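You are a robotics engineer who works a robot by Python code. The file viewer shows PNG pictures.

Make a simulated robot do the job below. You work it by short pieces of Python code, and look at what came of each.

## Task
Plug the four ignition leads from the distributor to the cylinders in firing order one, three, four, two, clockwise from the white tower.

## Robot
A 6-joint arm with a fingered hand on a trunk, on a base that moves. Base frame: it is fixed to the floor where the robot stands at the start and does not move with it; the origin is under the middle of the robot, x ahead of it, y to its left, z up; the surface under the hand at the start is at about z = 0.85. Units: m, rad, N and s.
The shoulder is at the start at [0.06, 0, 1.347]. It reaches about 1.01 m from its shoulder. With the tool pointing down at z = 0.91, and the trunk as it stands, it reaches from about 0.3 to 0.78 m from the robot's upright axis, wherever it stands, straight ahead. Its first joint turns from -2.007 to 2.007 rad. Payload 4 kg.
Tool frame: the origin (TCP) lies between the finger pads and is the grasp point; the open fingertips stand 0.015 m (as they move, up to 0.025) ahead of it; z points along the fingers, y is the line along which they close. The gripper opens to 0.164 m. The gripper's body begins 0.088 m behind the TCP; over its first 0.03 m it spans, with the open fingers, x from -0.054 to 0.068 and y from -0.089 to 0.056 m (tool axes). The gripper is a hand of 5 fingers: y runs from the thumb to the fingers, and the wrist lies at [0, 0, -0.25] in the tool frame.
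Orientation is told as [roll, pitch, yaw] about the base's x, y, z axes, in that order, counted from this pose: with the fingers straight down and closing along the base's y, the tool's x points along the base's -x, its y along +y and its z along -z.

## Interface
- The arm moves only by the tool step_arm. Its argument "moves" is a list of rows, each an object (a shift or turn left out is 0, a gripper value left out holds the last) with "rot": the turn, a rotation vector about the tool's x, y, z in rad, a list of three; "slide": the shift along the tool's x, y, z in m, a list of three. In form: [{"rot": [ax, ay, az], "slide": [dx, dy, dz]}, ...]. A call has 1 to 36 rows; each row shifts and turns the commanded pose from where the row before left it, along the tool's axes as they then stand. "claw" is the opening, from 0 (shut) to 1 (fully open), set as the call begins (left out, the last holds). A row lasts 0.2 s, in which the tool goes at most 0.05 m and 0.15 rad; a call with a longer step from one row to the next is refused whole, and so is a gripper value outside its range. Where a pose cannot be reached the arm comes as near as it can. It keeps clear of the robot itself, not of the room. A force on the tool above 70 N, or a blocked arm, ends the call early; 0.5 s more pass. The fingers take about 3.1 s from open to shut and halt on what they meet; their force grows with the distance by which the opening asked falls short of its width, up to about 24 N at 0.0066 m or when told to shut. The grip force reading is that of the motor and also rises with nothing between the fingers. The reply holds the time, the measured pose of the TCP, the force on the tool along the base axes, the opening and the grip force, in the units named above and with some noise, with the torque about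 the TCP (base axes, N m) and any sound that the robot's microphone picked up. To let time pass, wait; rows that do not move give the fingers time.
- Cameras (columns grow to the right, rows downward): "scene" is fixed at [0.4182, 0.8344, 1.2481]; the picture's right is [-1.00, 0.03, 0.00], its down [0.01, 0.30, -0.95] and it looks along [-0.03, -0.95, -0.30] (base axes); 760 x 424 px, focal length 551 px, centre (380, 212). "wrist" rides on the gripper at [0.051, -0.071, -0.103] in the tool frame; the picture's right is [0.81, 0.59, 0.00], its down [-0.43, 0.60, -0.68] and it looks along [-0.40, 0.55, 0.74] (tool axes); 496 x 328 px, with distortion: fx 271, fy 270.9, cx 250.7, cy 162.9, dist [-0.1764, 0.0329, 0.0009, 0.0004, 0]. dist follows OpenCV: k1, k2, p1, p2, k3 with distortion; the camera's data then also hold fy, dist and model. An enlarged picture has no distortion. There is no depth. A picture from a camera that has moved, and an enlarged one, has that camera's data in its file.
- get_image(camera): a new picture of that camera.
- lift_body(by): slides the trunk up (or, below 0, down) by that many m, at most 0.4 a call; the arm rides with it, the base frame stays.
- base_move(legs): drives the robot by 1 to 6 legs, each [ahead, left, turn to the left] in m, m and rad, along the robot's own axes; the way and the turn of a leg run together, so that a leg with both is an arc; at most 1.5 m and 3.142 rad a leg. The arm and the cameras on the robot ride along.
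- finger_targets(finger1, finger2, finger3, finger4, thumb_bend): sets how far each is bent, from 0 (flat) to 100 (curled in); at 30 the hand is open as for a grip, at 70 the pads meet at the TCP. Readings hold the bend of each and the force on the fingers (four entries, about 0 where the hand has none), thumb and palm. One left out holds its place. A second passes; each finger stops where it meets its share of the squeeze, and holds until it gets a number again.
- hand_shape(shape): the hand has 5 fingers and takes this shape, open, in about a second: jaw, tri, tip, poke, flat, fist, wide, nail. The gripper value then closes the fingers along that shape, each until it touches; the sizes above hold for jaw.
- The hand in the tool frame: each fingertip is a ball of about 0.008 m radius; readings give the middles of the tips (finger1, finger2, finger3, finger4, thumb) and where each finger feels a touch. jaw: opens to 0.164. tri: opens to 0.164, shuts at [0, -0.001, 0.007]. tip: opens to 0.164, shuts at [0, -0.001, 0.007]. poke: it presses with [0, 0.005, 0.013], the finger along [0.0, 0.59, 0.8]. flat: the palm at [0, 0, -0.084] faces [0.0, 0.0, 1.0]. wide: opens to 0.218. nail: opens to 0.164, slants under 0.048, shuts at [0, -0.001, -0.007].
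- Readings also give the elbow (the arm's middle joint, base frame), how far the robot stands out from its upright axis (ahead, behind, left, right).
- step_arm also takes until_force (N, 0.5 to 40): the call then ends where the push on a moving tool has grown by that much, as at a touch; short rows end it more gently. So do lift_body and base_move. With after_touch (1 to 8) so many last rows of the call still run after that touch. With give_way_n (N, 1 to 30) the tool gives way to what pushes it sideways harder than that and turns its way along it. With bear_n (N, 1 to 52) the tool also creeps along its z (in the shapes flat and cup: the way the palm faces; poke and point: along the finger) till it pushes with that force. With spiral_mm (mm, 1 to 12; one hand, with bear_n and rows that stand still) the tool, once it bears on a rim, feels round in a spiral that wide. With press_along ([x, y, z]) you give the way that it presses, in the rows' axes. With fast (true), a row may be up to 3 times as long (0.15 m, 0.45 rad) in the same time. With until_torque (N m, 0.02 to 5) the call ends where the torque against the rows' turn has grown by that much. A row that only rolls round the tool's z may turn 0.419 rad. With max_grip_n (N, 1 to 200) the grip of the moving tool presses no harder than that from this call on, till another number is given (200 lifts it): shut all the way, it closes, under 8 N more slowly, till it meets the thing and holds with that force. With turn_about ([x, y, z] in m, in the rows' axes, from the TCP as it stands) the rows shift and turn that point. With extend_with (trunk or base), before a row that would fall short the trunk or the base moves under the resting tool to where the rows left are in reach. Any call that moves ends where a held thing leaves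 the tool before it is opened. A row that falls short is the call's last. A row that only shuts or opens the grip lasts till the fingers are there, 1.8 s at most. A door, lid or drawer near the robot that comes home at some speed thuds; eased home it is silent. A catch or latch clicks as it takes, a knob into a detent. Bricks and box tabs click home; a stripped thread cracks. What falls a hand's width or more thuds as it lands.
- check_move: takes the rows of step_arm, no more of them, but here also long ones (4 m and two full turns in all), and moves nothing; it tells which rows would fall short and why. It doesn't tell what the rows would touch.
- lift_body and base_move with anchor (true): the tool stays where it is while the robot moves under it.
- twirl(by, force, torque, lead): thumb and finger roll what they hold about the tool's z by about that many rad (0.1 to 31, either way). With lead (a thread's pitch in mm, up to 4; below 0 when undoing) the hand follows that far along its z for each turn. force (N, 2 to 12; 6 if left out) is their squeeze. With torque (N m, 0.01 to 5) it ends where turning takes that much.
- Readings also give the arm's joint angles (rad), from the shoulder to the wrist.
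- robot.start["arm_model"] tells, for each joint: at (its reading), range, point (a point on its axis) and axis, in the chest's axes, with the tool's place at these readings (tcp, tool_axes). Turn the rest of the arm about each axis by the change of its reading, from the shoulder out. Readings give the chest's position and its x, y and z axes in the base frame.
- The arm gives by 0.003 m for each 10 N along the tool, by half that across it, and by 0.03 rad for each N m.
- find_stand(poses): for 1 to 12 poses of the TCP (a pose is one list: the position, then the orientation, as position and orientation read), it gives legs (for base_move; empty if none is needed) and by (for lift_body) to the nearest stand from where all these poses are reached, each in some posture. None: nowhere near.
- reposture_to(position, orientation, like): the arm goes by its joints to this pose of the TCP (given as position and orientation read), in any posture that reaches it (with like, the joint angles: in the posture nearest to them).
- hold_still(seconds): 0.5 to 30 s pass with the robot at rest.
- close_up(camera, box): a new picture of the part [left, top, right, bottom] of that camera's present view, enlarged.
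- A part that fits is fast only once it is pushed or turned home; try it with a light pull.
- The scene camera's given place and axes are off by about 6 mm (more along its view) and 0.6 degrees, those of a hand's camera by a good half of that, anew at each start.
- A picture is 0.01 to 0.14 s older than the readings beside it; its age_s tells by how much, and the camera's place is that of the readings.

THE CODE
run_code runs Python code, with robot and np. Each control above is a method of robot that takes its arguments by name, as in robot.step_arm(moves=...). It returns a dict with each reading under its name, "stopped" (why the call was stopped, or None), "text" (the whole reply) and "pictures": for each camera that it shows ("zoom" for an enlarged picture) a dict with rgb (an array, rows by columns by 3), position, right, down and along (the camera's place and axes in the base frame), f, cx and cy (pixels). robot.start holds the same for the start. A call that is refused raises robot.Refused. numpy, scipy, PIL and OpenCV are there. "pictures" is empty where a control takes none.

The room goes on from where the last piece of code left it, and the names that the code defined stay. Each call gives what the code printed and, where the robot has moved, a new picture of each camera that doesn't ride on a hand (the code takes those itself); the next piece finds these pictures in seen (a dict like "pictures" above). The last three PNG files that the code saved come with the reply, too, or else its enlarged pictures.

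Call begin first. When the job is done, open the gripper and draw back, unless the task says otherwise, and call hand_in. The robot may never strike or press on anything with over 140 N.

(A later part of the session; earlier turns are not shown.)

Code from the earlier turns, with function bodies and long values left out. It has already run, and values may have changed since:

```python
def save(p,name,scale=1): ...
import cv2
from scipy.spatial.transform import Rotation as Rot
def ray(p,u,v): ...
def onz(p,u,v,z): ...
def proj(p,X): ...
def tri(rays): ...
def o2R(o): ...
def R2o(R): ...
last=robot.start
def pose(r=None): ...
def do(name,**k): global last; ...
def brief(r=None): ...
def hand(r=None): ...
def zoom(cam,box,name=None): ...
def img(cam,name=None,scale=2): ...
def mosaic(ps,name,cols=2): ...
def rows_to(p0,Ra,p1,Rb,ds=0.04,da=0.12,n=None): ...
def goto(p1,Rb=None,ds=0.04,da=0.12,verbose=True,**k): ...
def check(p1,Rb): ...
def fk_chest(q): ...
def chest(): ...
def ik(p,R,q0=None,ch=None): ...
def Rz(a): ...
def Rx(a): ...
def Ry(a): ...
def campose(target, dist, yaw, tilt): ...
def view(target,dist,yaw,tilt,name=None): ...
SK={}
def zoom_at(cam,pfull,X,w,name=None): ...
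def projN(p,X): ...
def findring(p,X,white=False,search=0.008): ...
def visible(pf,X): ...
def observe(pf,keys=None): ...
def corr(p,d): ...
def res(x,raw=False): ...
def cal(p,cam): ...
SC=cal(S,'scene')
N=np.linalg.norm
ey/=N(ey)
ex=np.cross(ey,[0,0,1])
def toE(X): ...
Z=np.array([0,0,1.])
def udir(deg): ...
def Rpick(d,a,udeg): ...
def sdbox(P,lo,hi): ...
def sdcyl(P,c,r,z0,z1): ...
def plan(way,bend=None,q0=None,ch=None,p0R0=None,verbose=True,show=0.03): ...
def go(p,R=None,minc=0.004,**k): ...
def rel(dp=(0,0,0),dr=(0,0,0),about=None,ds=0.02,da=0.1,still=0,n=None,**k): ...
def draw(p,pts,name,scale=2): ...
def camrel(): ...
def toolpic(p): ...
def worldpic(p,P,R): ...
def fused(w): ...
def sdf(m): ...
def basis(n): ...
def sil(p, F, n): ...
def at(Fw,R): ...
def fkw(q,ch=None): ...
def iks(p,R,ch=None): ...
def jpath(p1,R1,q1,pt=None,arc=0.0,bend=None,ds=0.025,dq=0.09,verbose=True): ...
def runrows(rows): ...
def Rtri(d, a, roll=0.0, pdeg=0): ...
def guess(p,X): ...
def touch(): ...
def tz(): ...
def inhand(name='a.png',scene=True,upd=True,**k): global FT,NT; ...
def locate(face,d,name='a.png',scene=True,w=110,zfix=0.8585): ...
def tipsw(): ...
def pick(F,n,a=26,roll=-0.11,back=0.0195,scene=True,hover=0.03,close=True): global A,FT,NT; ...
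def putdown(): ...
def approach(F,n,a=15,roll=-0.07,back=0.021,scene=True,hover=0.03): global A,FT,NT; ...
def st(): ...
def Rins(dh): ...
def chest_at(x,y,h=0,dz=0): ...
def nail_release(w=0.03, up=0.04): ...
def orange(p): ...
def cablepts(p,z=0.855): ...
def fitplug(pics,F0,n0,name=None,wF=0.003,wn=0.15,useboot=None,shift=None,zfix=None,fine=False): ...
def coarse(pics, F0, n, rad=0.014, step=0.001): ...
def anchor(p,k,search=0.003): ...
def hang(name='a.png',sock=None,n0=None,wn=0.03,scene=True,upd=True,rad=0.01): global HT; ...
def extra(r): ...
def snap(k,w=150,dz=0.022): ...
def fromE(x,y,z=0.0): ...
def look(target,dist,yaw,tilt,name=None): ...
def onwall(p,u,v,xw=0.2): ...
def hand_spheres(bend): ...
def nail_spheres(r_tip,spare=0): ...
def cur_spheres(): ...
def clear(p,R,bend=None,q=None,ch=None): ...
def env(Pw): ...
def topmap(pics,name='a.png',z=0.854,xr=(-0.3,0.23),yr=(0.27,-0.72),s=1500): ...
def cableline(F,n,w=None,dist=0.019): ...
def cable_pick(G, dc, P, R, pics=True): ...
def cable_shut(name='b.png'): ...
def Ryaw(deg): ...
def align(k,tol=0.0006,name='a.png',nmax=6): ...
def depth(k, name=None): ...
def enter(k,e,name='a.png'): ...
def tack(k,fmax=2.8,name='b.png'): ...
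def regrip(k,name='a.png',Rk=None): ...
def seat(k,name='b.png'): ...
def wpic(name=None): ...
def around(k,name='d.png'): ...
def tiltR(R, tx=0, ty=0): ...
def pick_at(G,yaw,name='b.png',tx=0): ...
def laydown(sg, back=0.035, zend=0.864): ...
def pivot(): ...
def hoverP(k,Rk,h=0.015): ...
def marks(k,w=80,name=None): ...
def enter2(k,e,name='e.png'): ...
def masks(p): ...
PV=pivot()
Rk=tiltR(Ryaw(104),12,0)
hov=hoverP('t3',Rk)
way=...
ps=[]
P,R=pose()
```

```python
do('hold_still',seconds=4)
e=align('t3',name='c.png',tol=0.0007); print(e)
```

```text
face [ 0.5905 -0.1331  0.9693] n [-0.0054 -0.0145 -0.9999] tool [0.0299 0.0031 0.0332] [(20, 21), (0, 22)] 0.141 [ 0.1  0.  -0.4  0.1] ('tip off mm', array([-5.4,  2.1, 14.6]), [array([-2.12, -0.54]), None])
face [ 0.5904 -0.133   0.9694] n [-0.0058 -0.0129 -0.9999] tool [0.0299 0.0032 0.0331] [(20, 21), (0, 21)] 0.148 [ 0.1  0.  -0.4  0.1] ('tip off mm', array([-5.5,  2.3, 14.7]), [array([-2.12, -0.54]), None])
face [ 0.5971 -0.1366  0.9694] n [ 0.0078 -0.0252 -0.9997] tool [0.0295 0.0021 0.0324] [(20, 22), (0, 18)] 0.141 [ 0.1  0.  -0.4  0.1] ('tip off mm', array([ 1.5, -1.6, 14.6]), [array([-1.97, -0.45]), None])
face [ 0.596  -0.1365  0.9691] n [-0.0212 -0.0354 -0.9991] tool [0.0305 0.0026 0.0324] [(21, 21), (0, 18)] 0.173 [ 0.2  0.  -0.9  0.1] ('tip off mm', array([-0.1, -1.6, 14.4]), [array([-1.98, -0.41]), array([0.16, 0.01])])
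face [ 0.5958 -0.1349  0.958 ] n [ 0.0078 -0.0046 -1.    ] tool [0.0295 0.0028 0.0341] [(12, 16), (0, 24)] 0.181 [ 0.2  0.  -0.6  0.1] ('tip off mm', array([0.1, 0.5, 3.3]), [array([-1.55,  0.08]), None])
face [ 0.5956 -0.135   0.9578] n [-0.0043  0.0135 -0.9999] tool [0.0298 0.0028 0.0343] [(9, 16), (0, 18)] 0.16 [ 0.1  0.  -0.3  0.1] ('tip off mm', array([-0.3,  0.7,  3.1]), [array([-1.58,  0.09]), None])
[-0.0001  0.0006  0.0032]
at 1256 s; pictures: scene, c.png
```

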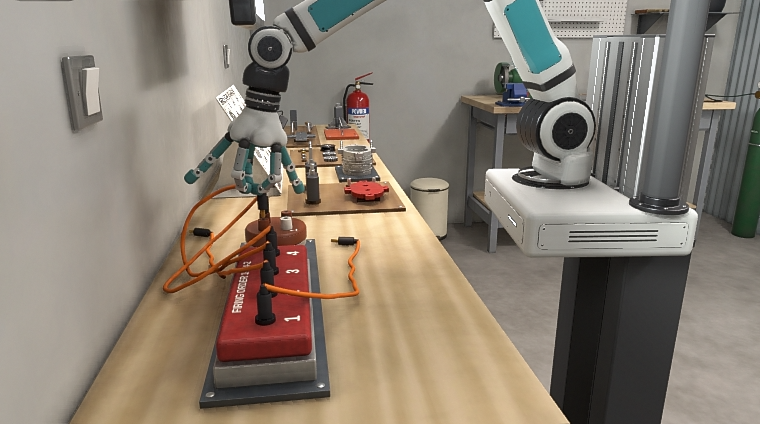

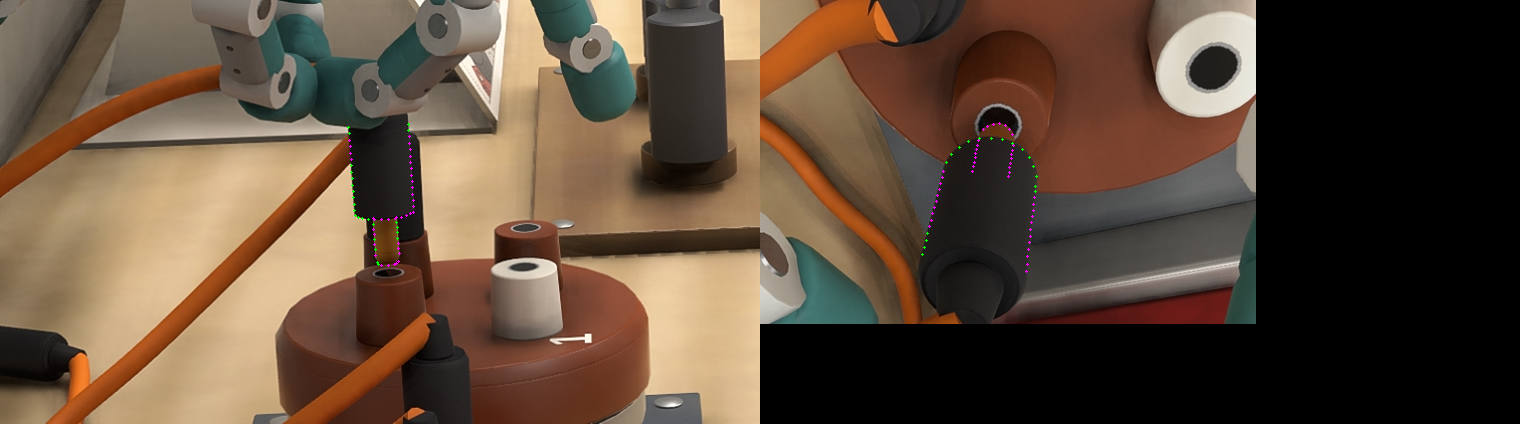

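```python
do('hold_still',seconds=2)
enter2('t3',np.array([0,0.0011,e[2]])); h=hang('b.png','t3',upd=False)
```

```text
[0.6185, -0.1278, 0.9885] [-0.09, 0.05, 0.28] ['stops so far: 1']
face [ 0.5954 -0.1353  0.9506] n [-0.0149  0.0099 -0.9998] tool [0.0299 0.0014 0.0329] [(5, 19), (0, 22)] 0.126 [ 0.1  0.  -1.3  0.2] ('tip off mm', array([-0.6,  0.3, -4.1]), [None, None])
at 1263 s; pictures: scene, e.png, b.png
```

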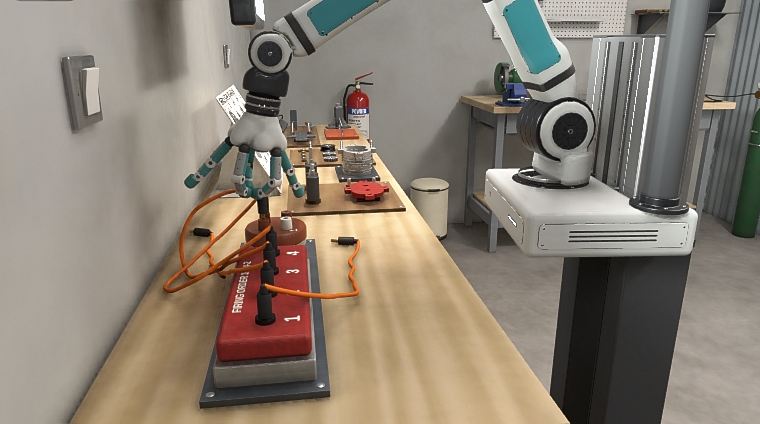

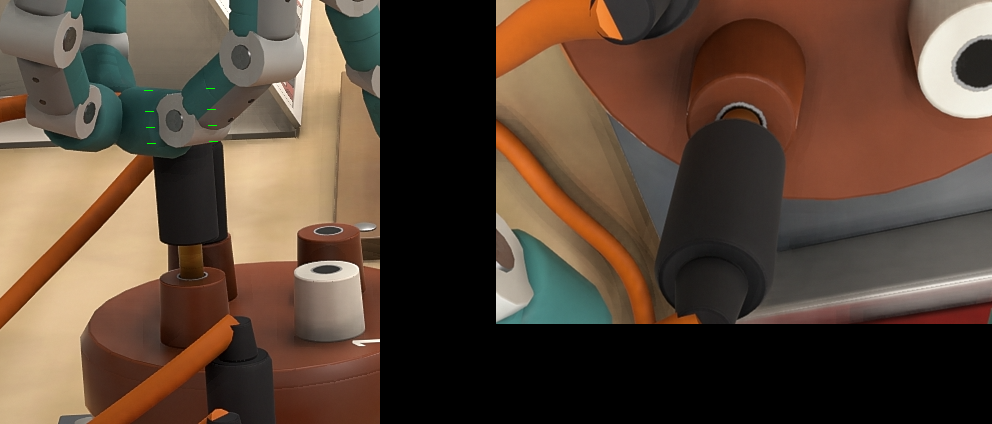

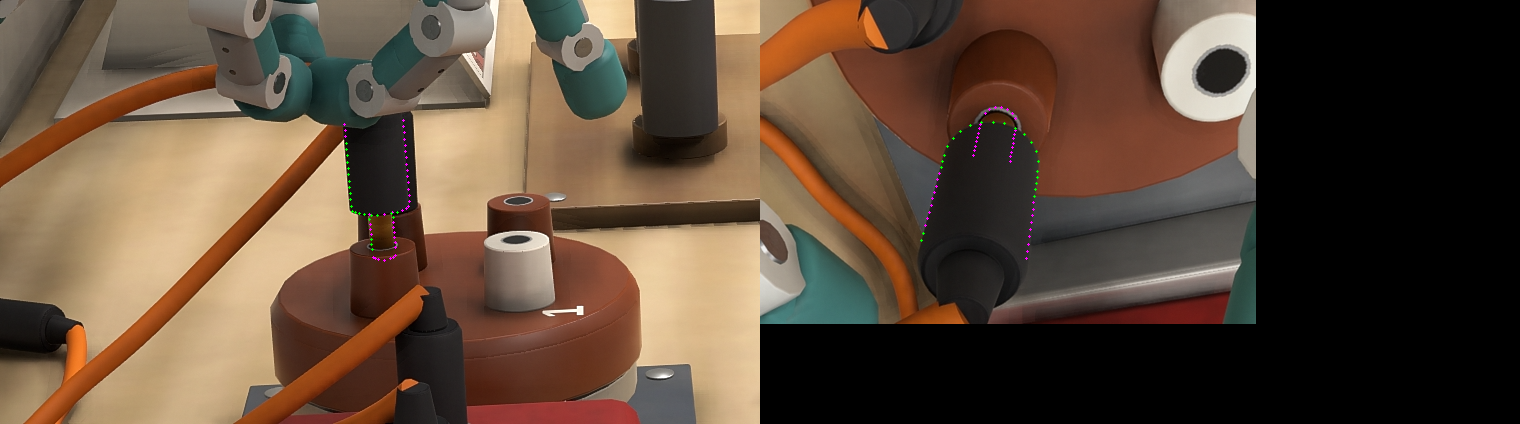

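```python
tack('t3',fmax=3.8)
P,R=pose()
for yaw in(120,130,140):
    R2=tiltR(Ryaw(yaw),2,0); gp=SK['t3']+Z*0.026; print(yaw)
    plan([(SK['t3']+Z*0.038,R2),(gp,R2),(gp-Z*0.014,R2)],bend=(0.027,0),p0R0=(P+Z*0.003,R))
```

```text
[0.6163, -0.1271, 0.9857] [-0.35, 0.01, 1.16] [0.1, 0.0, 0.0, 0.0, 0.0, 0.0]
[0.6164, -0.1276, 0.9856] [0.05, -0.44, 1.31] [0.0, 0.1, 0.0, 0.0, 0.0, 0.0]
[0.6186, -0.1284, 0.9831] [-0.25, -0.62, 1.93] [0.1, 0.0, 0.1, 0.0, 0.1, 0.1]
[0.618, -0.1281, 0.9806] [-0.09, -0.51, 2.03] [0.1, 0.0, 0.0, 0.1, 0.0, 0.0]
[0.6169, -0.1278, 0.9785] [0.05, -0.31, 2.51] [0.0, 0.0, 0.0, 0.0, 0.1, 0.0]
[0.6184, -0.1283, 0.9776] [-0.21, -0.29, 2.44] [0.0, 0.0, 0.0, 0.0, 0.0, 0.1]
[0.6176, -0.1279, 0.9793] [-0.04, -0.05, 1.69]
[0.6179, -0.1275, 0.9811] [-0.04, -0.43, 0.51]
120
[ 0.596 -0.135  0.976] q [-0.12  0.43  1.69  0.    0.99 -2.09] margin 0.42 err 0.0 min|q6| 0.86 {'plug_t4': (0.0062, 'f5.2'), 'lamp1': (0.0142, 'arm')}
[ 0.596 -0.135  0.964] q [-0.12  0.44  1.7   0.    0.96 -2.09] margin 0.45 err 0.0 min|q6| 0.96 {'t1': (0.0244, 'f2.tip'), 't3': (0.0268, 'f2.tip'), 't4': (0.0262, 'f5.tip'), 'plug_t4': (0.0025, 'f5.2'), 'lamp1': (0.0206, 'arm')}
[ 0.596 -0.135  0.95 ] q [-0.12  0.46  1.71  0.    0.94 -2.09] margin 0.48 err 0.0 min|q6| 0.94 {'dist': (0.0288, 'f2.tip'), 't1': (0.0109, 'f2.2'), 't3': (0.0148, 'f2.tip'), 't4': (0.0131, 'f5.tip'), 'plug_t4': (0.0022, 'f5.2'), 'lamp1': (0.0277, 'arm')}
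130
[ 0.596 -0.135  0.976] q [-0.12  0.43  1.69  0.    0.99 -2.26] margin 0.42 err 0.0 min|q6| 0.83 {'plug_t4': (0.0122, 'f5.2'), 'lamp1': (0.0142, 'arm')}
[ 0.596 -0.135  0.964] q [-0.12  0.44  1.7   0.    0.96 -2.26] margin 0.45 err 0.0 min|q6| 0.96 {'t1': (0.0238, 'f2.tip'), 't3': (0.0268, 'f2.tip'), 't4': (0.0278, 'f5.tip'), 'plug_t4': (0.0083, 'f5.2'), 'lamp1': (0.0206, 'arm')}
[ 0.596 -0.135  0.95 ] q [-0.12  0.46  1.71  0.    0.94 -2.26] margin 0.48 err 0.0 min|q6| 0.94 {'dist': (0.0287, 'f2.tip'), 't1': (0.0099, 'f2.tip'), 't3': (0.0147, 'f2.tip'), 't4': (0.0155, 'f5.tip'), 'plug_t4': (0.0082, 'f5.2'), 'lamp1': (0.0277, 'arm')}
140
[ 0.596 -0.135  0.976] q [-0.12  0.43  1.69  0.    0.99 -2.44] margin 0.42 err 0.0 min|q6| 0.83 {'plug_t4': (0.0169, 'f5.tip'), 'lamp1': (0.0138, 'arm')}
[ 0.596 -0.135  0.964] q [-0.12  0.44  1.7   0.    0.96 -2.44] margin 0.45 err 0.0 min|q6| 0.96 {'t1': (0.0236, 'f2.tip'), 't3': (0.0267, 'f2.tip'), 'plug_t4': (0.0133, 'f5.tip'), 'lamp1': (0.0207, 'arm')}
[ 0.596 -0.135  0.95 ] q [-0.12  0.46  1.71  0.    0.94 -2.44] margin 0.48 err 0.0 min|q6| 0.94 {'dist': (0.0287, 'f2.tip'), 't1': (0.0096, 'f2.tip'), 't3': (0.0147, 'f2.tip'), 't4': (0.0186, 'f5.tip'), 'plug_t4': (0.0133, 'f5.tip'), 't2': (0.028, 'f2.2'), 'lamp1': (0.0277, 'arm')}
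at 1276 s; pictures: scene, b.png
```

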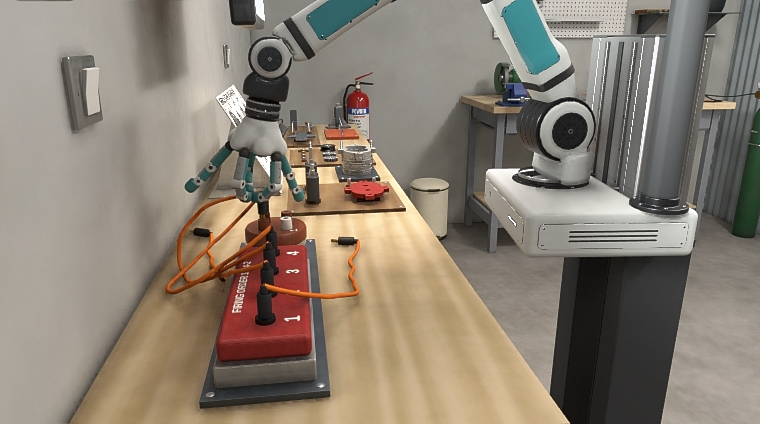

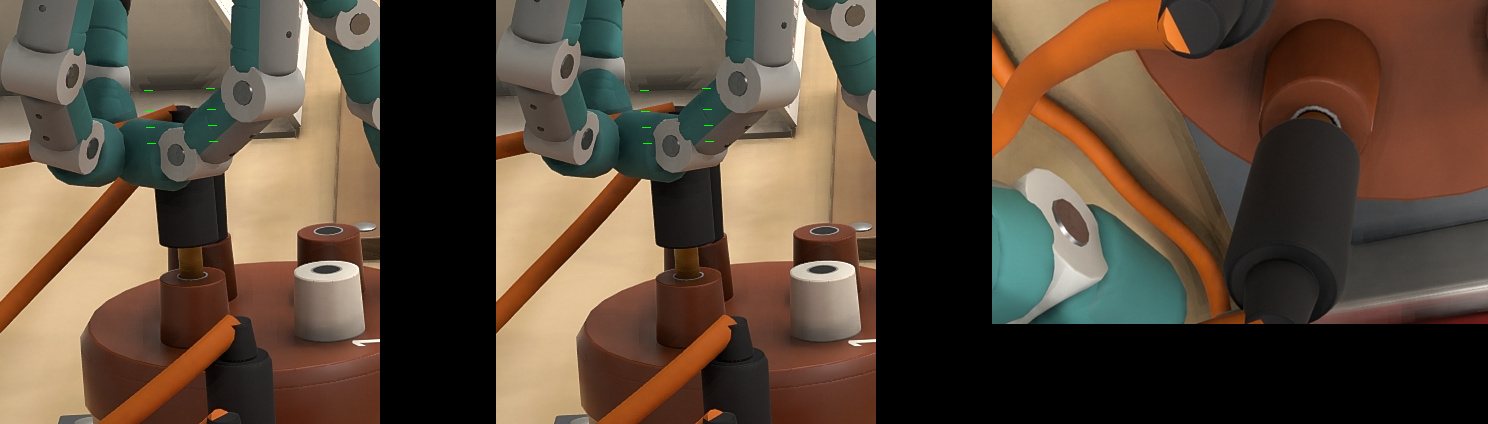

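```python
tack('t3',fmax=3.8,name='c.png')
```

```text
[0.6182, -0.1284, 0.979] [-0.07, -0.2, 2.41] [0.1, 0.1, 0.1, 0.0, 0.0, 0.1]
[0.6167, -0.1276, 0.9774] [0.03, -0.56, 2.31] [0.0, 0.0, 0.1, 0.0, 0.1, 0.0]
[0.6162, -0.1279, 0.9756] [-0.19, -0.28, 2.9] [0.0, 0.1, 0.0, 0.0, 0.0, 0.0]
[0.6186, -0.129, 0.9732] [0.17, -0.24, 2.73] [0.0, 0.0, 0.1, 0.1, 0.0, 0.0]
[0.6176, -0.1276, 0.9715] [0.07, -0.08, 2.78] [0.1, 0.0, 0.0, 0.0, 0.0, 0.0]
[0.6177, -0.1296, 0.9696] [0.28, -0.38, 3.97] [0.0, 0.0, 0.0, 0.1, 0.1, 0.1]
[0.6176, -0.1284, 0.9694] [0.0, -0.49, 2.34]
[0.6174, -0.1288, 0.9728] [0.08, -0.71, 1.47]
[0.6179, -0.1278, 0.9745] [-0.18, -0.39, 0.49]
at 1292 s; pictures: scene, c.png
```

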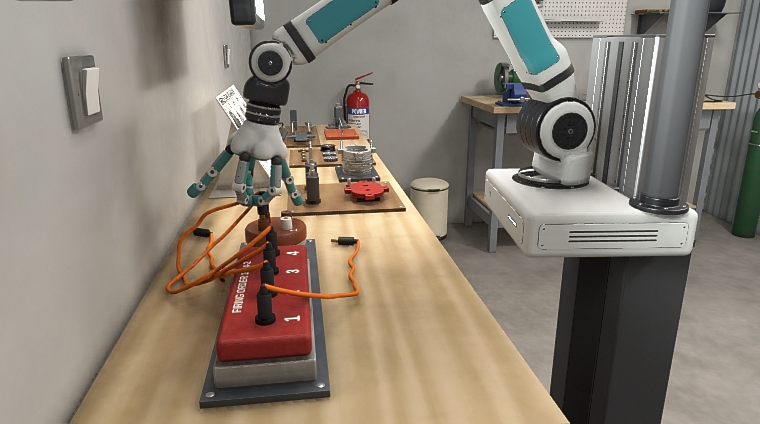

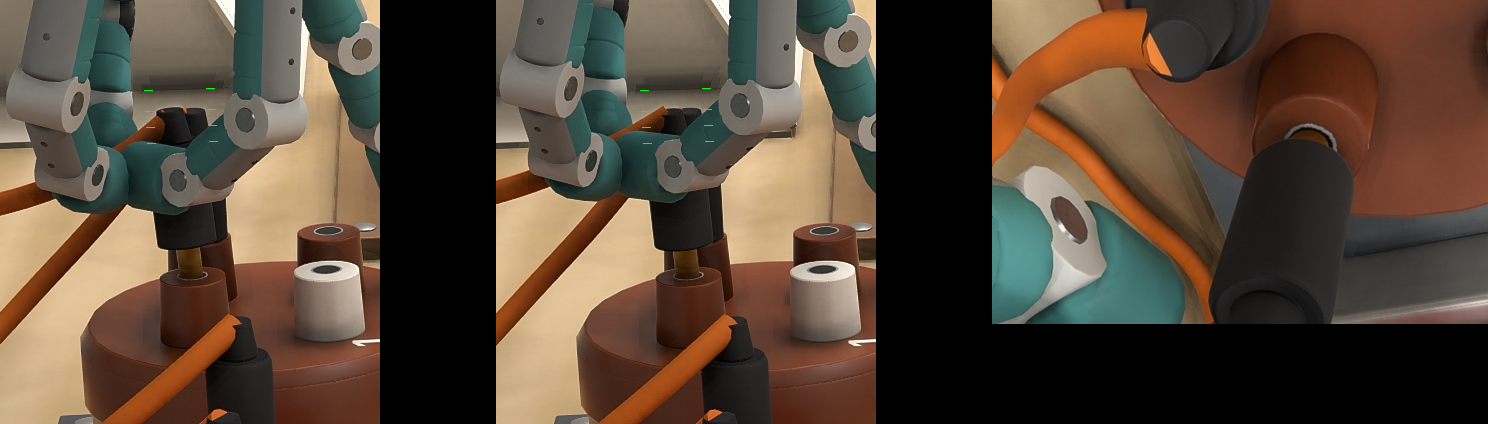

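```python
P,R=pose(); u=R[:,0]*[1,1,0]; u/=N(u); ps=[]
rel(u*0.0025-Z*0.003,ds=0.0005,still=2); st(); ps.append(depth('t3'))
rel(-Z*0.002,ds=0.0005,still=2); st(); ps.append(depth('t3'))
rel(Z*0.004,ds=0.001,still=2); st(); ps.append(depth('t3')); mosaic(ps,'a.png',3)
```

```text
F [0.45, -0.46, 2.35] bend [18.0, 74.0, 74.0, 20.0, 63.0] ff [0.1, 0.1, 0.1, 0.0, 0.1, 0.0] tips [[0.0063, 0.0088, -0.0092], [-0.0056, 0.0094, -0.0067], [0.0007, -0.0101, -0.0073]]
[]
F [0.38, -0.15, 3.52] bend [18.0, 74.0, 74.0, 20.0, 63.0] ff [0.0, 0.0, 0.0, 0.0, 0.0, 0.1] tips [[0.0063, 0.0088, -0.0092], [-0.0056, 0.0094, -0.0067], [-0.0002, -0.0096, -0.0075]]
[]
F [0.0, -0.4, -0.05] bend [18.0, 74.0, 74.0, 20.0, 63.0] ff [0.1, 1.1, 0.0, 0.0, 0.1, 0.1] tips [[0.0069, 0.0087, -0.0085], [-0.0056, 0.0094, -0.0067], [0.0, -0.0107, -0.0065]]
['touch: [-, [0.0078, 0.0063, -0.0065], -, -, -]']
at 1298 s; pictures: scene, a.png
```

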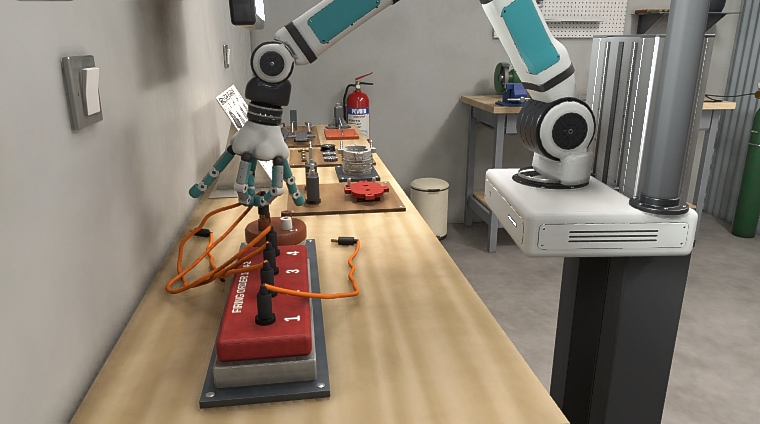

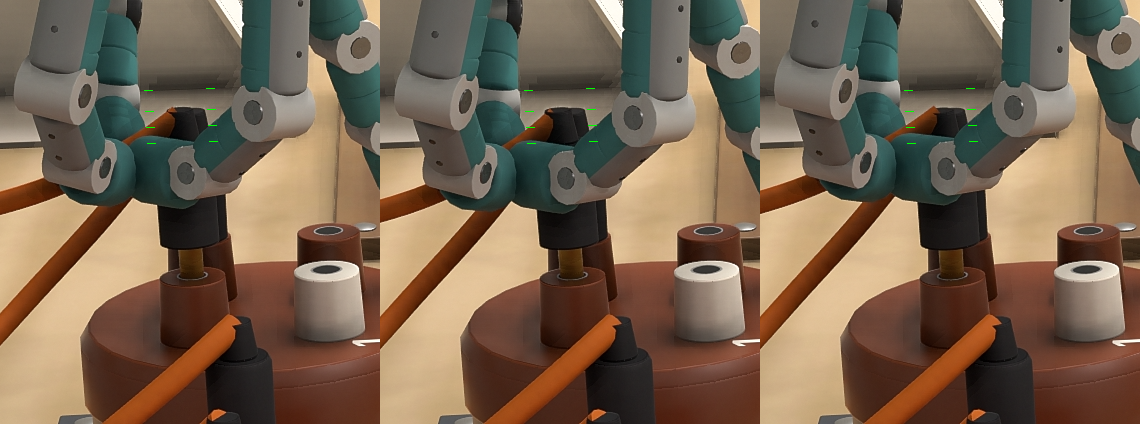

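```python
do('step_arm',moves=[{}]*4,claw=0.012/0.164); ps=[depth('t3')]; do('step_arm',moves=[{}]*5,claw=0.036/0.164); st()
P,R=pose(); ps+=[depth('t3'),zoom('wrist',[150,70,350,230])]; mosaic(ps,'b.png',3)
```

```text
F [0.33, -0.41, -0.32] bend [0.0, 67.0, 66.0, 0.0, 55.0] ff [0.0, 0.1, 0.0, 0.1, 0.0, 0.0] tips [[0.0146, 0.021, -0.0069], [-0.0155, 0.0204, -0.0073], [0.0003, -0.0257, -0.0067]]
[]
at 1302 s; pictures: scene, b.png
```

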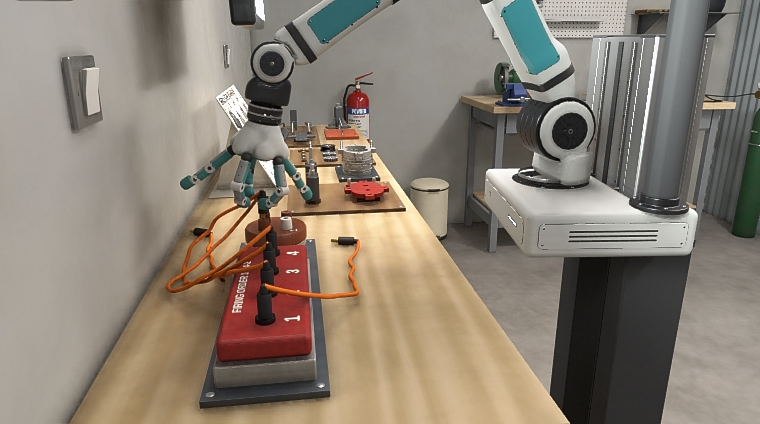

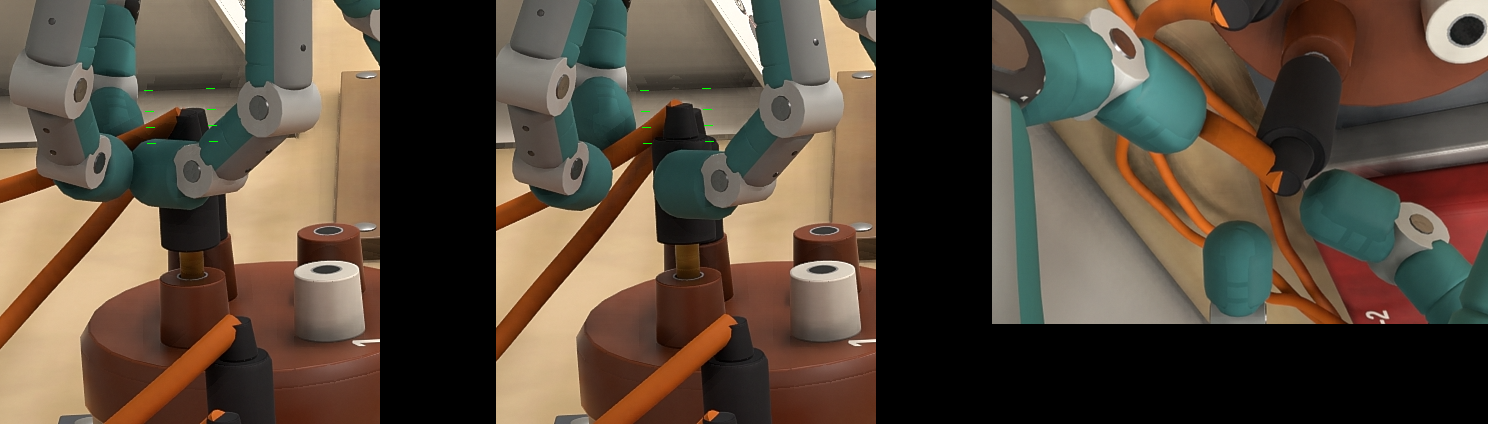

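```python
R2=tiltR(Ryaw(122),4,0)
P,R=fused(img('wrist')); tg=SK['t3']+Z*0.040-R2@np.array([0,0,-0.0075])
plan([(tg,R2),(tg-Z*0.004,R2)])
rel(tg-P,Rot.from_matrix(R2@R.T).as_rotvec(),ds=0.0015,da=0.025,still=2); st(); ps=[depth('t3')]
P,R=fused(img('wrist')); tg=SK['t3']+Z*0.036-R@np.array([0,0,-0.0075]); print(tg-P)
rel(tg-P,ds=0.0015,still=2); st(); ps+=[depth('t3'),zoom('wrist',[175,70,325,197])]; mosaic(ps,'a.png',3)
```

```text
[ 0.596 -0.135  0.971] q [-0.12  0.41  1.73  0.    0.93 -2.12] margin 0.48 err 0.0 min|q6| 0.82 {'plug_t4': (0.0069, 'f5.2'), 'lamp1': (0.0195, 'arm')}
[ 0.596 -0.135  0.967] q [-0.12  0.42  1.73  0.    0.92 -2.12] margin 0.49 err 0.0 min|q6| 0.92 {'t1': (0.0262, 'f2.2'), 't3': (0.0277, 'f2.tip'), 't4': (0.0295, 'f5.tip'), 'plug_t4': (0.0048, 'f5.2'), 'lamp1': (0.0217, 'arm')}
F [0.59, -0.72, 1.56] bend [0.0, 67.0, 66.0, 0.0, 55.0] ff [0.0, 0.0, 0.0, 0.1, 0.0, 0.0] tips [[0.0146, 0.021, -0.0069], [-0.0155, 0.0204, -0.0073], [0.0008, -0.0251, -0.0078]]
[]
[ 0.0003  0.0003 -0.0054]
F [0.01, -0.37, 0.98] bend [0.0, 67.0, 66.0, 0.0, 55.0] ff [0.0, 0.0, 0.0, 0.0, 0.0, 0.0] tips [[0.0146, 0.021, -0.0069], [-0.0155, 0.0204, -0.0073], [0.0003, -0.0262, -0.008]]
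[]
at 1307 s; pictures: scene, a.png
```

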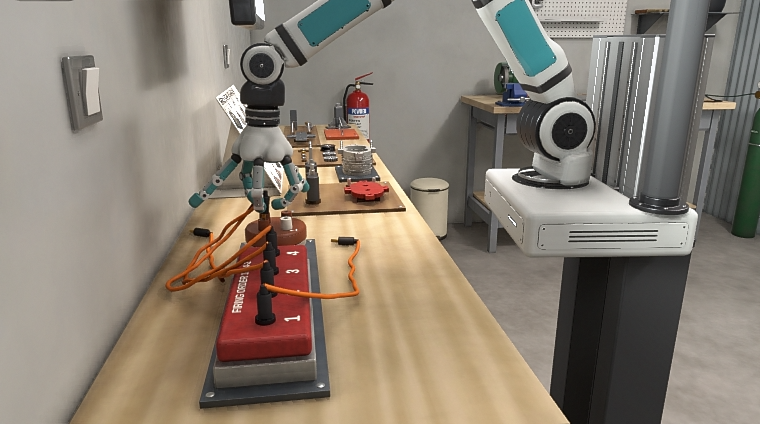

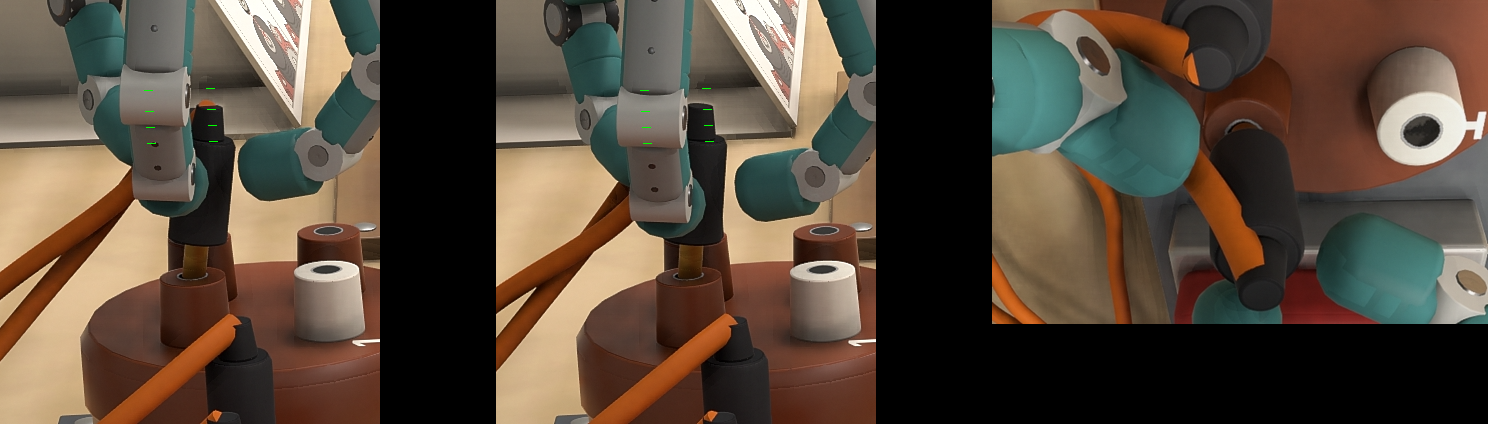

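```python
ps=[]
for i in range(3):
    rel(Z*0.009,ds=0.0015,still=2); st(); ps.append(depth('t3'))
ps.append(zoom('wrist',[150,30,350,190])); mosaic(ps,'b.png',4); P,R=pose(); print(clear(P,R,None,np.array(last['joint angles']))['lamp1'])
```

```text
F [0.05, -0.02, 0.13] bend [0.0, 67.0, 66.0, 0.0, 55.0] ff [0.1, 0.0, 0.1, 0.0, 0.1, 0.1] tips [[0.0146, 0.021, -0.0069], [-0.0155, 0.0204, -0.0073], [-0.0004, -0.0267, -0.0068]]
[]
F [-0.14, -0.22, 0.07] bend [0.0, 67.0, 66.0, 0.0, 55.0] ff [0.0, 0.0, 0.0, 0.0, 0.0, 0.0] tips [[0.0146, 0.021, -0.0069], [-0.0155, 0.0204, -0.0073], [-0.0004, -0.0267, -0.0068]]
[]
F [0.27, -0.25, 0.17] bend [0.0, 67.0, 66.0, 0.0, 55.0] ff [0.0, 0.0, 0.0, 0.1, 0.0, 0.1] tips [[0.0146, 0.021, -0.0069], [-0.0155, 0.0204, -0.0073], [-0.0004, -0.0267, -0.0068]]
[]
(0.0094, 'wrist')
at 1314 s; pictures: scene, b.png
```

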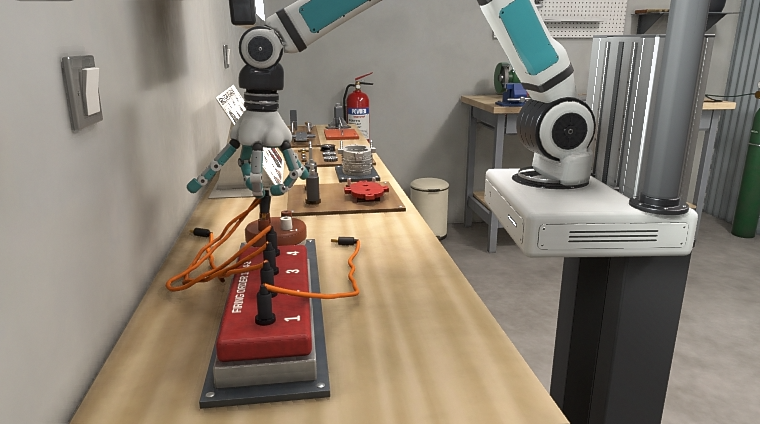

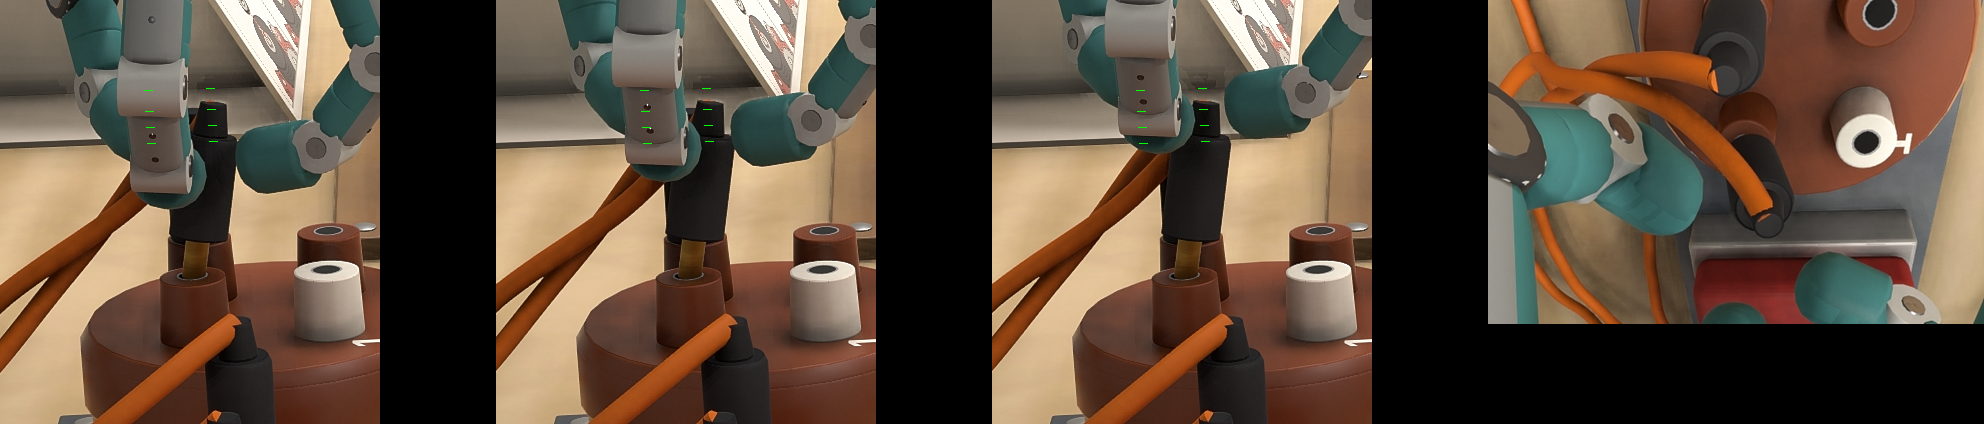

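```python
R2=tiltR(Ryaw(50),4,0)
P,R=fused(img('wrist')); tg=SK['t3']+Z*0.0365-R2@np.array([0,0,-0.0075])
plan([(P+Z*0.002,R2),(tg,R2),(tg-Z*0.016,R2)])
rel(Z*0.002,Rot.from_matrix(R2@R.T).as_rotvec(),da=0.05,still=2); st(); ps=[depth('t3'),zoom('wrist',[150,30,350,190])]
mosaic(ps,'a.png',2)
```

```text
[ 0.596 -0.134  0.993] q [-0.12  0.38  1.71  0.    0.98 -0.86] margin 0.43 err 0.0 min|q6| 0.98 {'plug_t4': (-0.001, 'f5.2'), 'lamp1': (0.0094, 'wrist')}
[ 0.596 -0.135  0.967] q [-0.12  0.42  1.73  0.    0.92 -0.87] margin 0.46 err 0.0 min|q6| 0.92 {'t3': (0.0287, 'f5.tip'), 't4': (0.0292, 'f5.tip'), 'plug_t4': (0.0087, 'f5.2'), 't2': (0.0285, 'f5.2'), 'lamp1': (0.0159, 'arm')}
[ 0.596 -0.135  0.951] q [-0.12  0.44  1.74  0.    0.89 -0.87] margin 0.52 err 0.0 min|q6| 0.89 {'dist': (0.0295, 'f5.tip'), 't1': (0.0181, 'f5.tip'), 't3': (0.0143, 'f5.tip'), 't4': (0.0152, 'f5.tip'), 'plug_t4': (0.0085, 'f5.2'), 't2': (0.0127, 'f5.2')}
F [0.03, 0.56, 0.22] bend [0.0, 67.0, 66.0, 0.0, 55.0] ff [0.0, 0.0, 0.0, 0.0, 0.0, 0.0] tips [[0.0146, 0.021, -0.0069], [-0.0155, 0.0204, -0.0073], [-0.0004, -0.0267, -0.0068]]
[]
at 1320 s; pictures: scene, a.png
```

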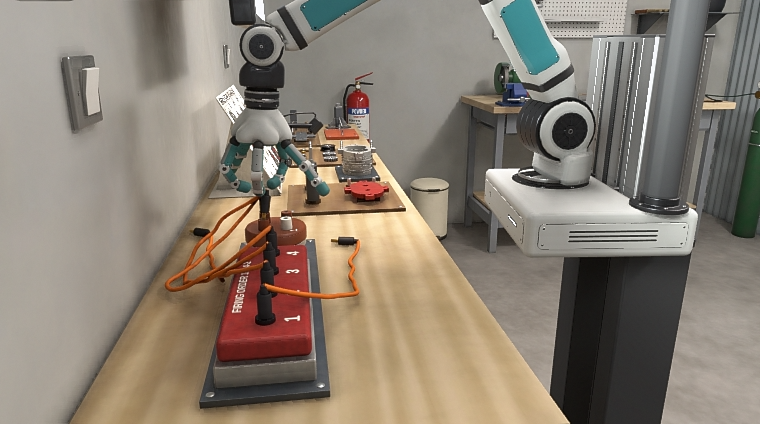

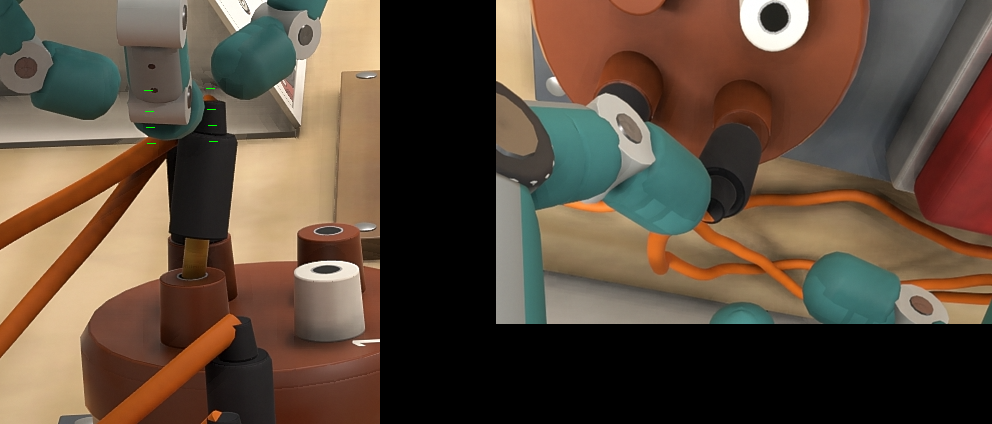

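```python
P,R=fused(img('wrist')); tg=SK['t3']+Z*0.0365-ex*0.001-R@np.array([0,0,-0.0075]); d=tg-P; print(d)
rel([d[0],d[1],-0.010],ds=0.002,still=2); st(); ps=[depth('t3')]
P,R=fused(img('wrist')); d=tg-P; print(d)
rel(d,ds=0.002,still=2); st(); ps+=[depth('t3'),zoom('wrist',[175,70,325,197])]; mosaic(ps,'b.png',3)
```

```text
[-0.0005 -0.0014 -0.0288]
F [0.0, -0.1, 0.7] bend [0.0, 67.0, 66.0, 0.0, 55.0] ff [0.1, 0.0, 0.0, 0.1, 0.1, 0.1] tips [[0.0146, 0.021, -0.0069], [-0.0155, 0.0204, -0.0073], [-0.0004, -0.0267, -0.0068]]
[]
[ 0.0004 -0.0009 -0.0177]
F [-4.74, 3.08, 4.42] bend [0.0, 67.0, 66.0, 0.0, 55.0] ff [0.0, 0.0, 0.0, 0.1, 7.2, 0.0] tips [[0.0146, 0.021, -0.0069], [-0.0155, 0.0204, -0.0073], [-0.0005, -0.026, -0.0076]]
['touch: [-, -, -, -, [-0.0048, -0.0211, -0.001]]']
at 1326 s; pictures: scene, b.png
```

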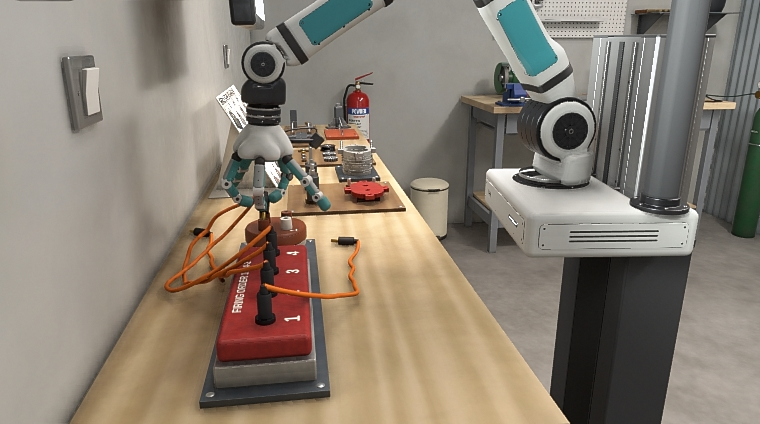

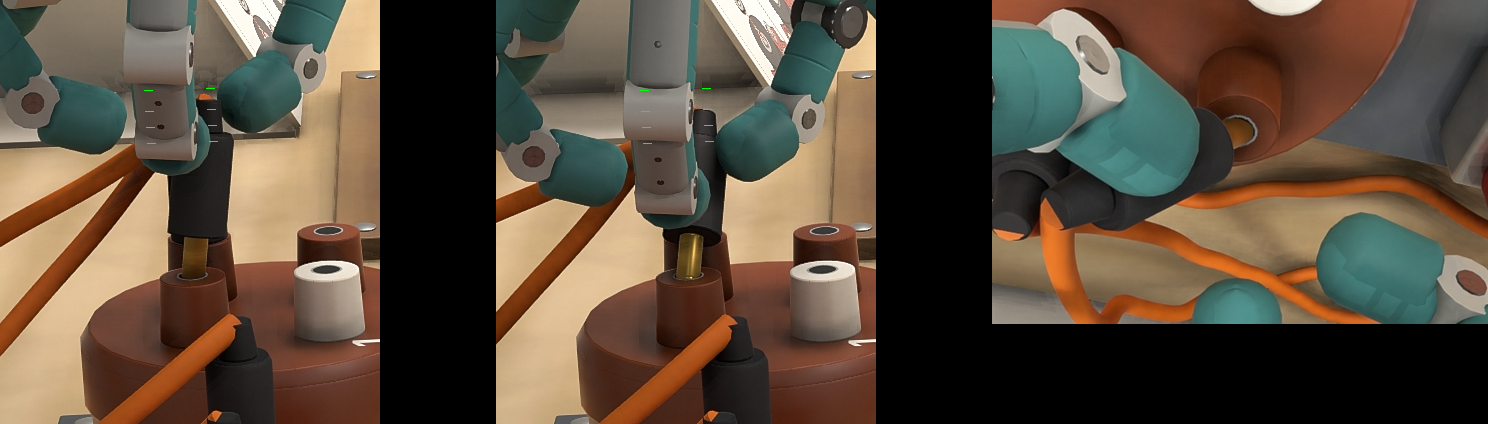

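```python
for i in range(3):
    r=rel(Z*0.002-ex*0.001,ds=0.001,still=2); r=do('hold_still',seconds=0.5); print(r['mean force'],r['finger forces'])
    if N(r['mean force'])<1: break
w,P,R=wpic(); zw=zoom_at('wrist',w,SK['t3']+Z*0.025-ey*0.012,120); P,R=fused(zw); zw=worldpic(zw,P,R)
zs=cal(zoom_at('scene',SC,SK['t3']+Z*0.025,126),'scene')
print(toE(P))
mosaic([zs,cv2.resize(np.asarray(zw['rgb']).astype(np.uint8),None,fx=1.5,fy=1.5,interpolation=cv2.INTER_CUBIC)],'a.png')
```

```text
[-0.01, -0.22, -0.07] [0.0, 0.1, 0.1, 0.0, 0.1, 0.1]
[ 0.0209 -0.2478  0.9684]
at 1328 s; pictures: scene, a.png
```

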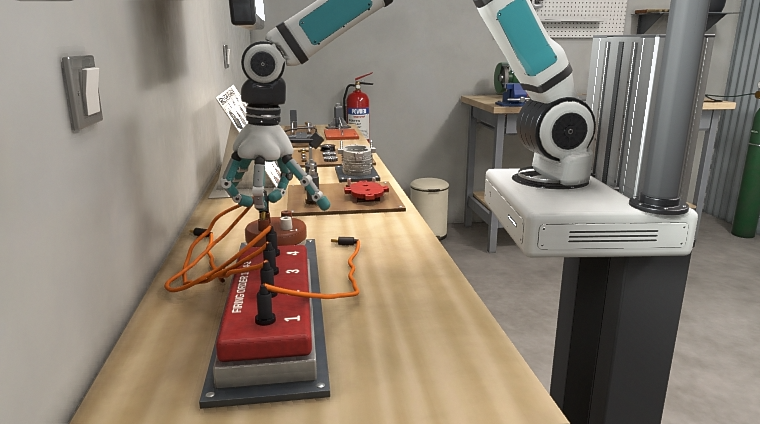

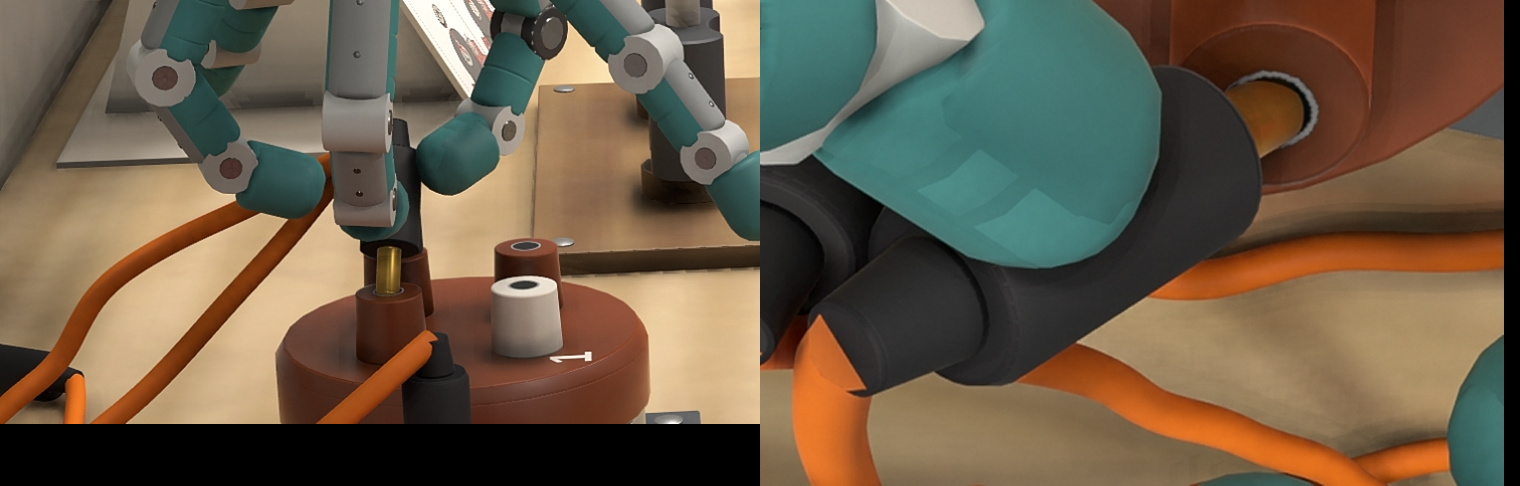

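```python
def rayp(p,u,v):
    d=p['right']*(u-p['cx'])/p['f']+p['down']*(v-p['cy'])/p['f']+p['along']; return p['position'],d/N(d)
def tri2(a,b):
    A=np.zeros((3,3));y=np.zeros(3)
    for o,d in(a,b): M=np.eye(3)-np.outer(d,d); A+=M; y+=M@o
    X=np.linalg.solve(A,y); return X,[N(np.cross(X-o,d)) for o,d in(a,b)]
neck,res=tri2(rayp(zw,(842-760)/1.5,354/1.5),rayp(zs,397,121)); print(toE(neck),res)
tip=SK['t3']-Z*0.001; ax=(neck-tip); print(N(ax)); ax/=N(ax); print(ax@ex,ax@ey,ax[2],np.degrees(np.arccos(ax[2])))
def axis_clear(P,R,bend,a,b,r=0.009):
    sp,nm=nail_spheres(*bend); Pw=sp[:,:3]@R.T+P; t=np.clip((Pw-a)@(b-a)/N(b-a)**2,0,1); d=N(Pw-a-t[:,None]*(b-a),axis=1)-sp[:,3]-r
    out={}
    for x,n_ in zip(d,nm):
        f=n_.split('.')[0]
        if f in('f2','f3','f5') and (f not in out or x<out[f]): out[f]=round(x,4)
    return out
b0=tip+ax*0.0166; b1=b0+ax*0.032
print(axis_clear(P,R,(0.026,0),b0,b1))
for s in(0.026,0.032,0.038):
  for yaw in(35,45,55):
    Rg=tiltR(Ryaw(yaw),4,0); c=tip+ax*s; Pg=c-Rg@np.array([0,0,-0.0075])
    print(s,yaw,toE(c),axis_clear(Pg,Rg,(0.026,0),b0,b1),{k:v for k,v in clear(Pg,Rg,(0.026,0)).items() if v[0]<0.012},{k:v for k,v in clear(Pg,Rg,(0.016,27)).items() if v[0]<0.012})
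```

```text
[ 0.0174 -0.2803  0.9835] [np.float64(0.0009137953728738569), np.float64(0.000913795372873879)]
0.057131614531052664
-0.05801892365803458 -0.5814902603167209 0.8114819046992702 35.759028779485284
{'f2': np.float64(0.0251), 'f3': np.float64(0.0207), 'f5': np.float64(-0.0027)}
0.026 35 [ 0.0192 -0.2622  0.9582] {'f2': np.float64(0.0043), 'f3': np.float64(0.008), 'f5': np.float64(0.0065)} {'t3': (0.0117, 'f2.tip'), 'plug_t4': (0.0073, 'f5.tip'), 't2': (0.0105, 'f5.2')} {'t3': (0.0115, 'f2.tip'), 'plug_t4': (0.0042, 'f5.tip')}
0.026 45 [ 0.0192 -0.2622  0.9582] {'f2': np.float64(0.004), 'f3': np.float64(0.0079), 'f5': np.float64(0.0057)} {'t3': (0.0114, 'f2.tip'), 't4': (0.0117, 'f5.tip'), 'plug_t4': (0.0032, 'f5.tip'), 't2': (0.0109, 'f5.2')} {'t3': (0.0113, 'f2.tip'), 't4': (0.0115, 'f5.tip'), 'plug_t4': (0.0014, 'f5.tip')}
0.026 55 [ 0.0192 -0.2622  0.9582] {'f2': np.float64(0.0039), 'f3': np.float64(0.0075), 'f5': np.float64(0.0049)} {'t3': (0.0111, 'f2.tip'), 't4': (0.0105, 'f5.tip'), 'plug_t4': (-0.001, 'f5.tip')} {'t3': (0.0111, 'f2.tip'), 't4': (0.0109, 'f5.tip'), 'plug_t4': (-0.0019, 'f5.2')}
0.032 35 [ 0.0189 -0.2657  0.9631] {'f2': np.float64(0.0037), 'f3': np.float64(0.008), 'f5': np.float64(0.0065)} {'plug_t4': (0.0063, 'f5.tip')} {'plug_t4': (0.002, 'f5.tip')}
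0.032 45 [ 0.0189 -0.2657  0.9631] {'f2': np.float64(0.0033), 'f3': np.float64(0.0079), 'f5': np.float64(0.0057)} {'plug_t4': (0.0026, 'f5.tip')} {'plug_t4': (-0.0008, 'f5.tip')}
0.032 55 [ 0.0189 -0.2657  0.9631] {'f2': np.float64(0.0032), 'f3': np.float64(0.0075), 'f5': np.float64(0.0049)} {'plug_t4': (-0.0012, 'f5.tip')} {'plug_t4': (-0.0035, 'f5.tip')}
0.038 35 [ 0.0185 -0.2692  0.968 ] {'f2': np.float64(0.0037), 'f3': np.float64(0.008), 'f5': np.float64(0.0065)} {'plug_t4': (0.0058, 'f5.tip')} {'plug_t4': (0.0002, 'f5.tip')}
0.038 45 [ 0.0185 -0.2692  0.968 ] {'f2': np.float64(0.0033), 'f3': np.float64(0.0079), 'f5': np.float64(0.0057)} {'plug_t4': (0.0026, 'f5.tip')} {'plug_t4': (-0.0025, 'f5.tip')}
0.038 55 [ 0.0185 -0.2692  0.968 ] {'f2': np.float64(0.0032), 'f3': np.float64(0.0075), 'f5': np.float64(0.0049)} {'plug_t4': (-0.0007, 'f5.tip')} {'plug_t4': (-0.0052, 'f5.tip')}
at 1328 s; pictures: none, as the robot has not moved
```

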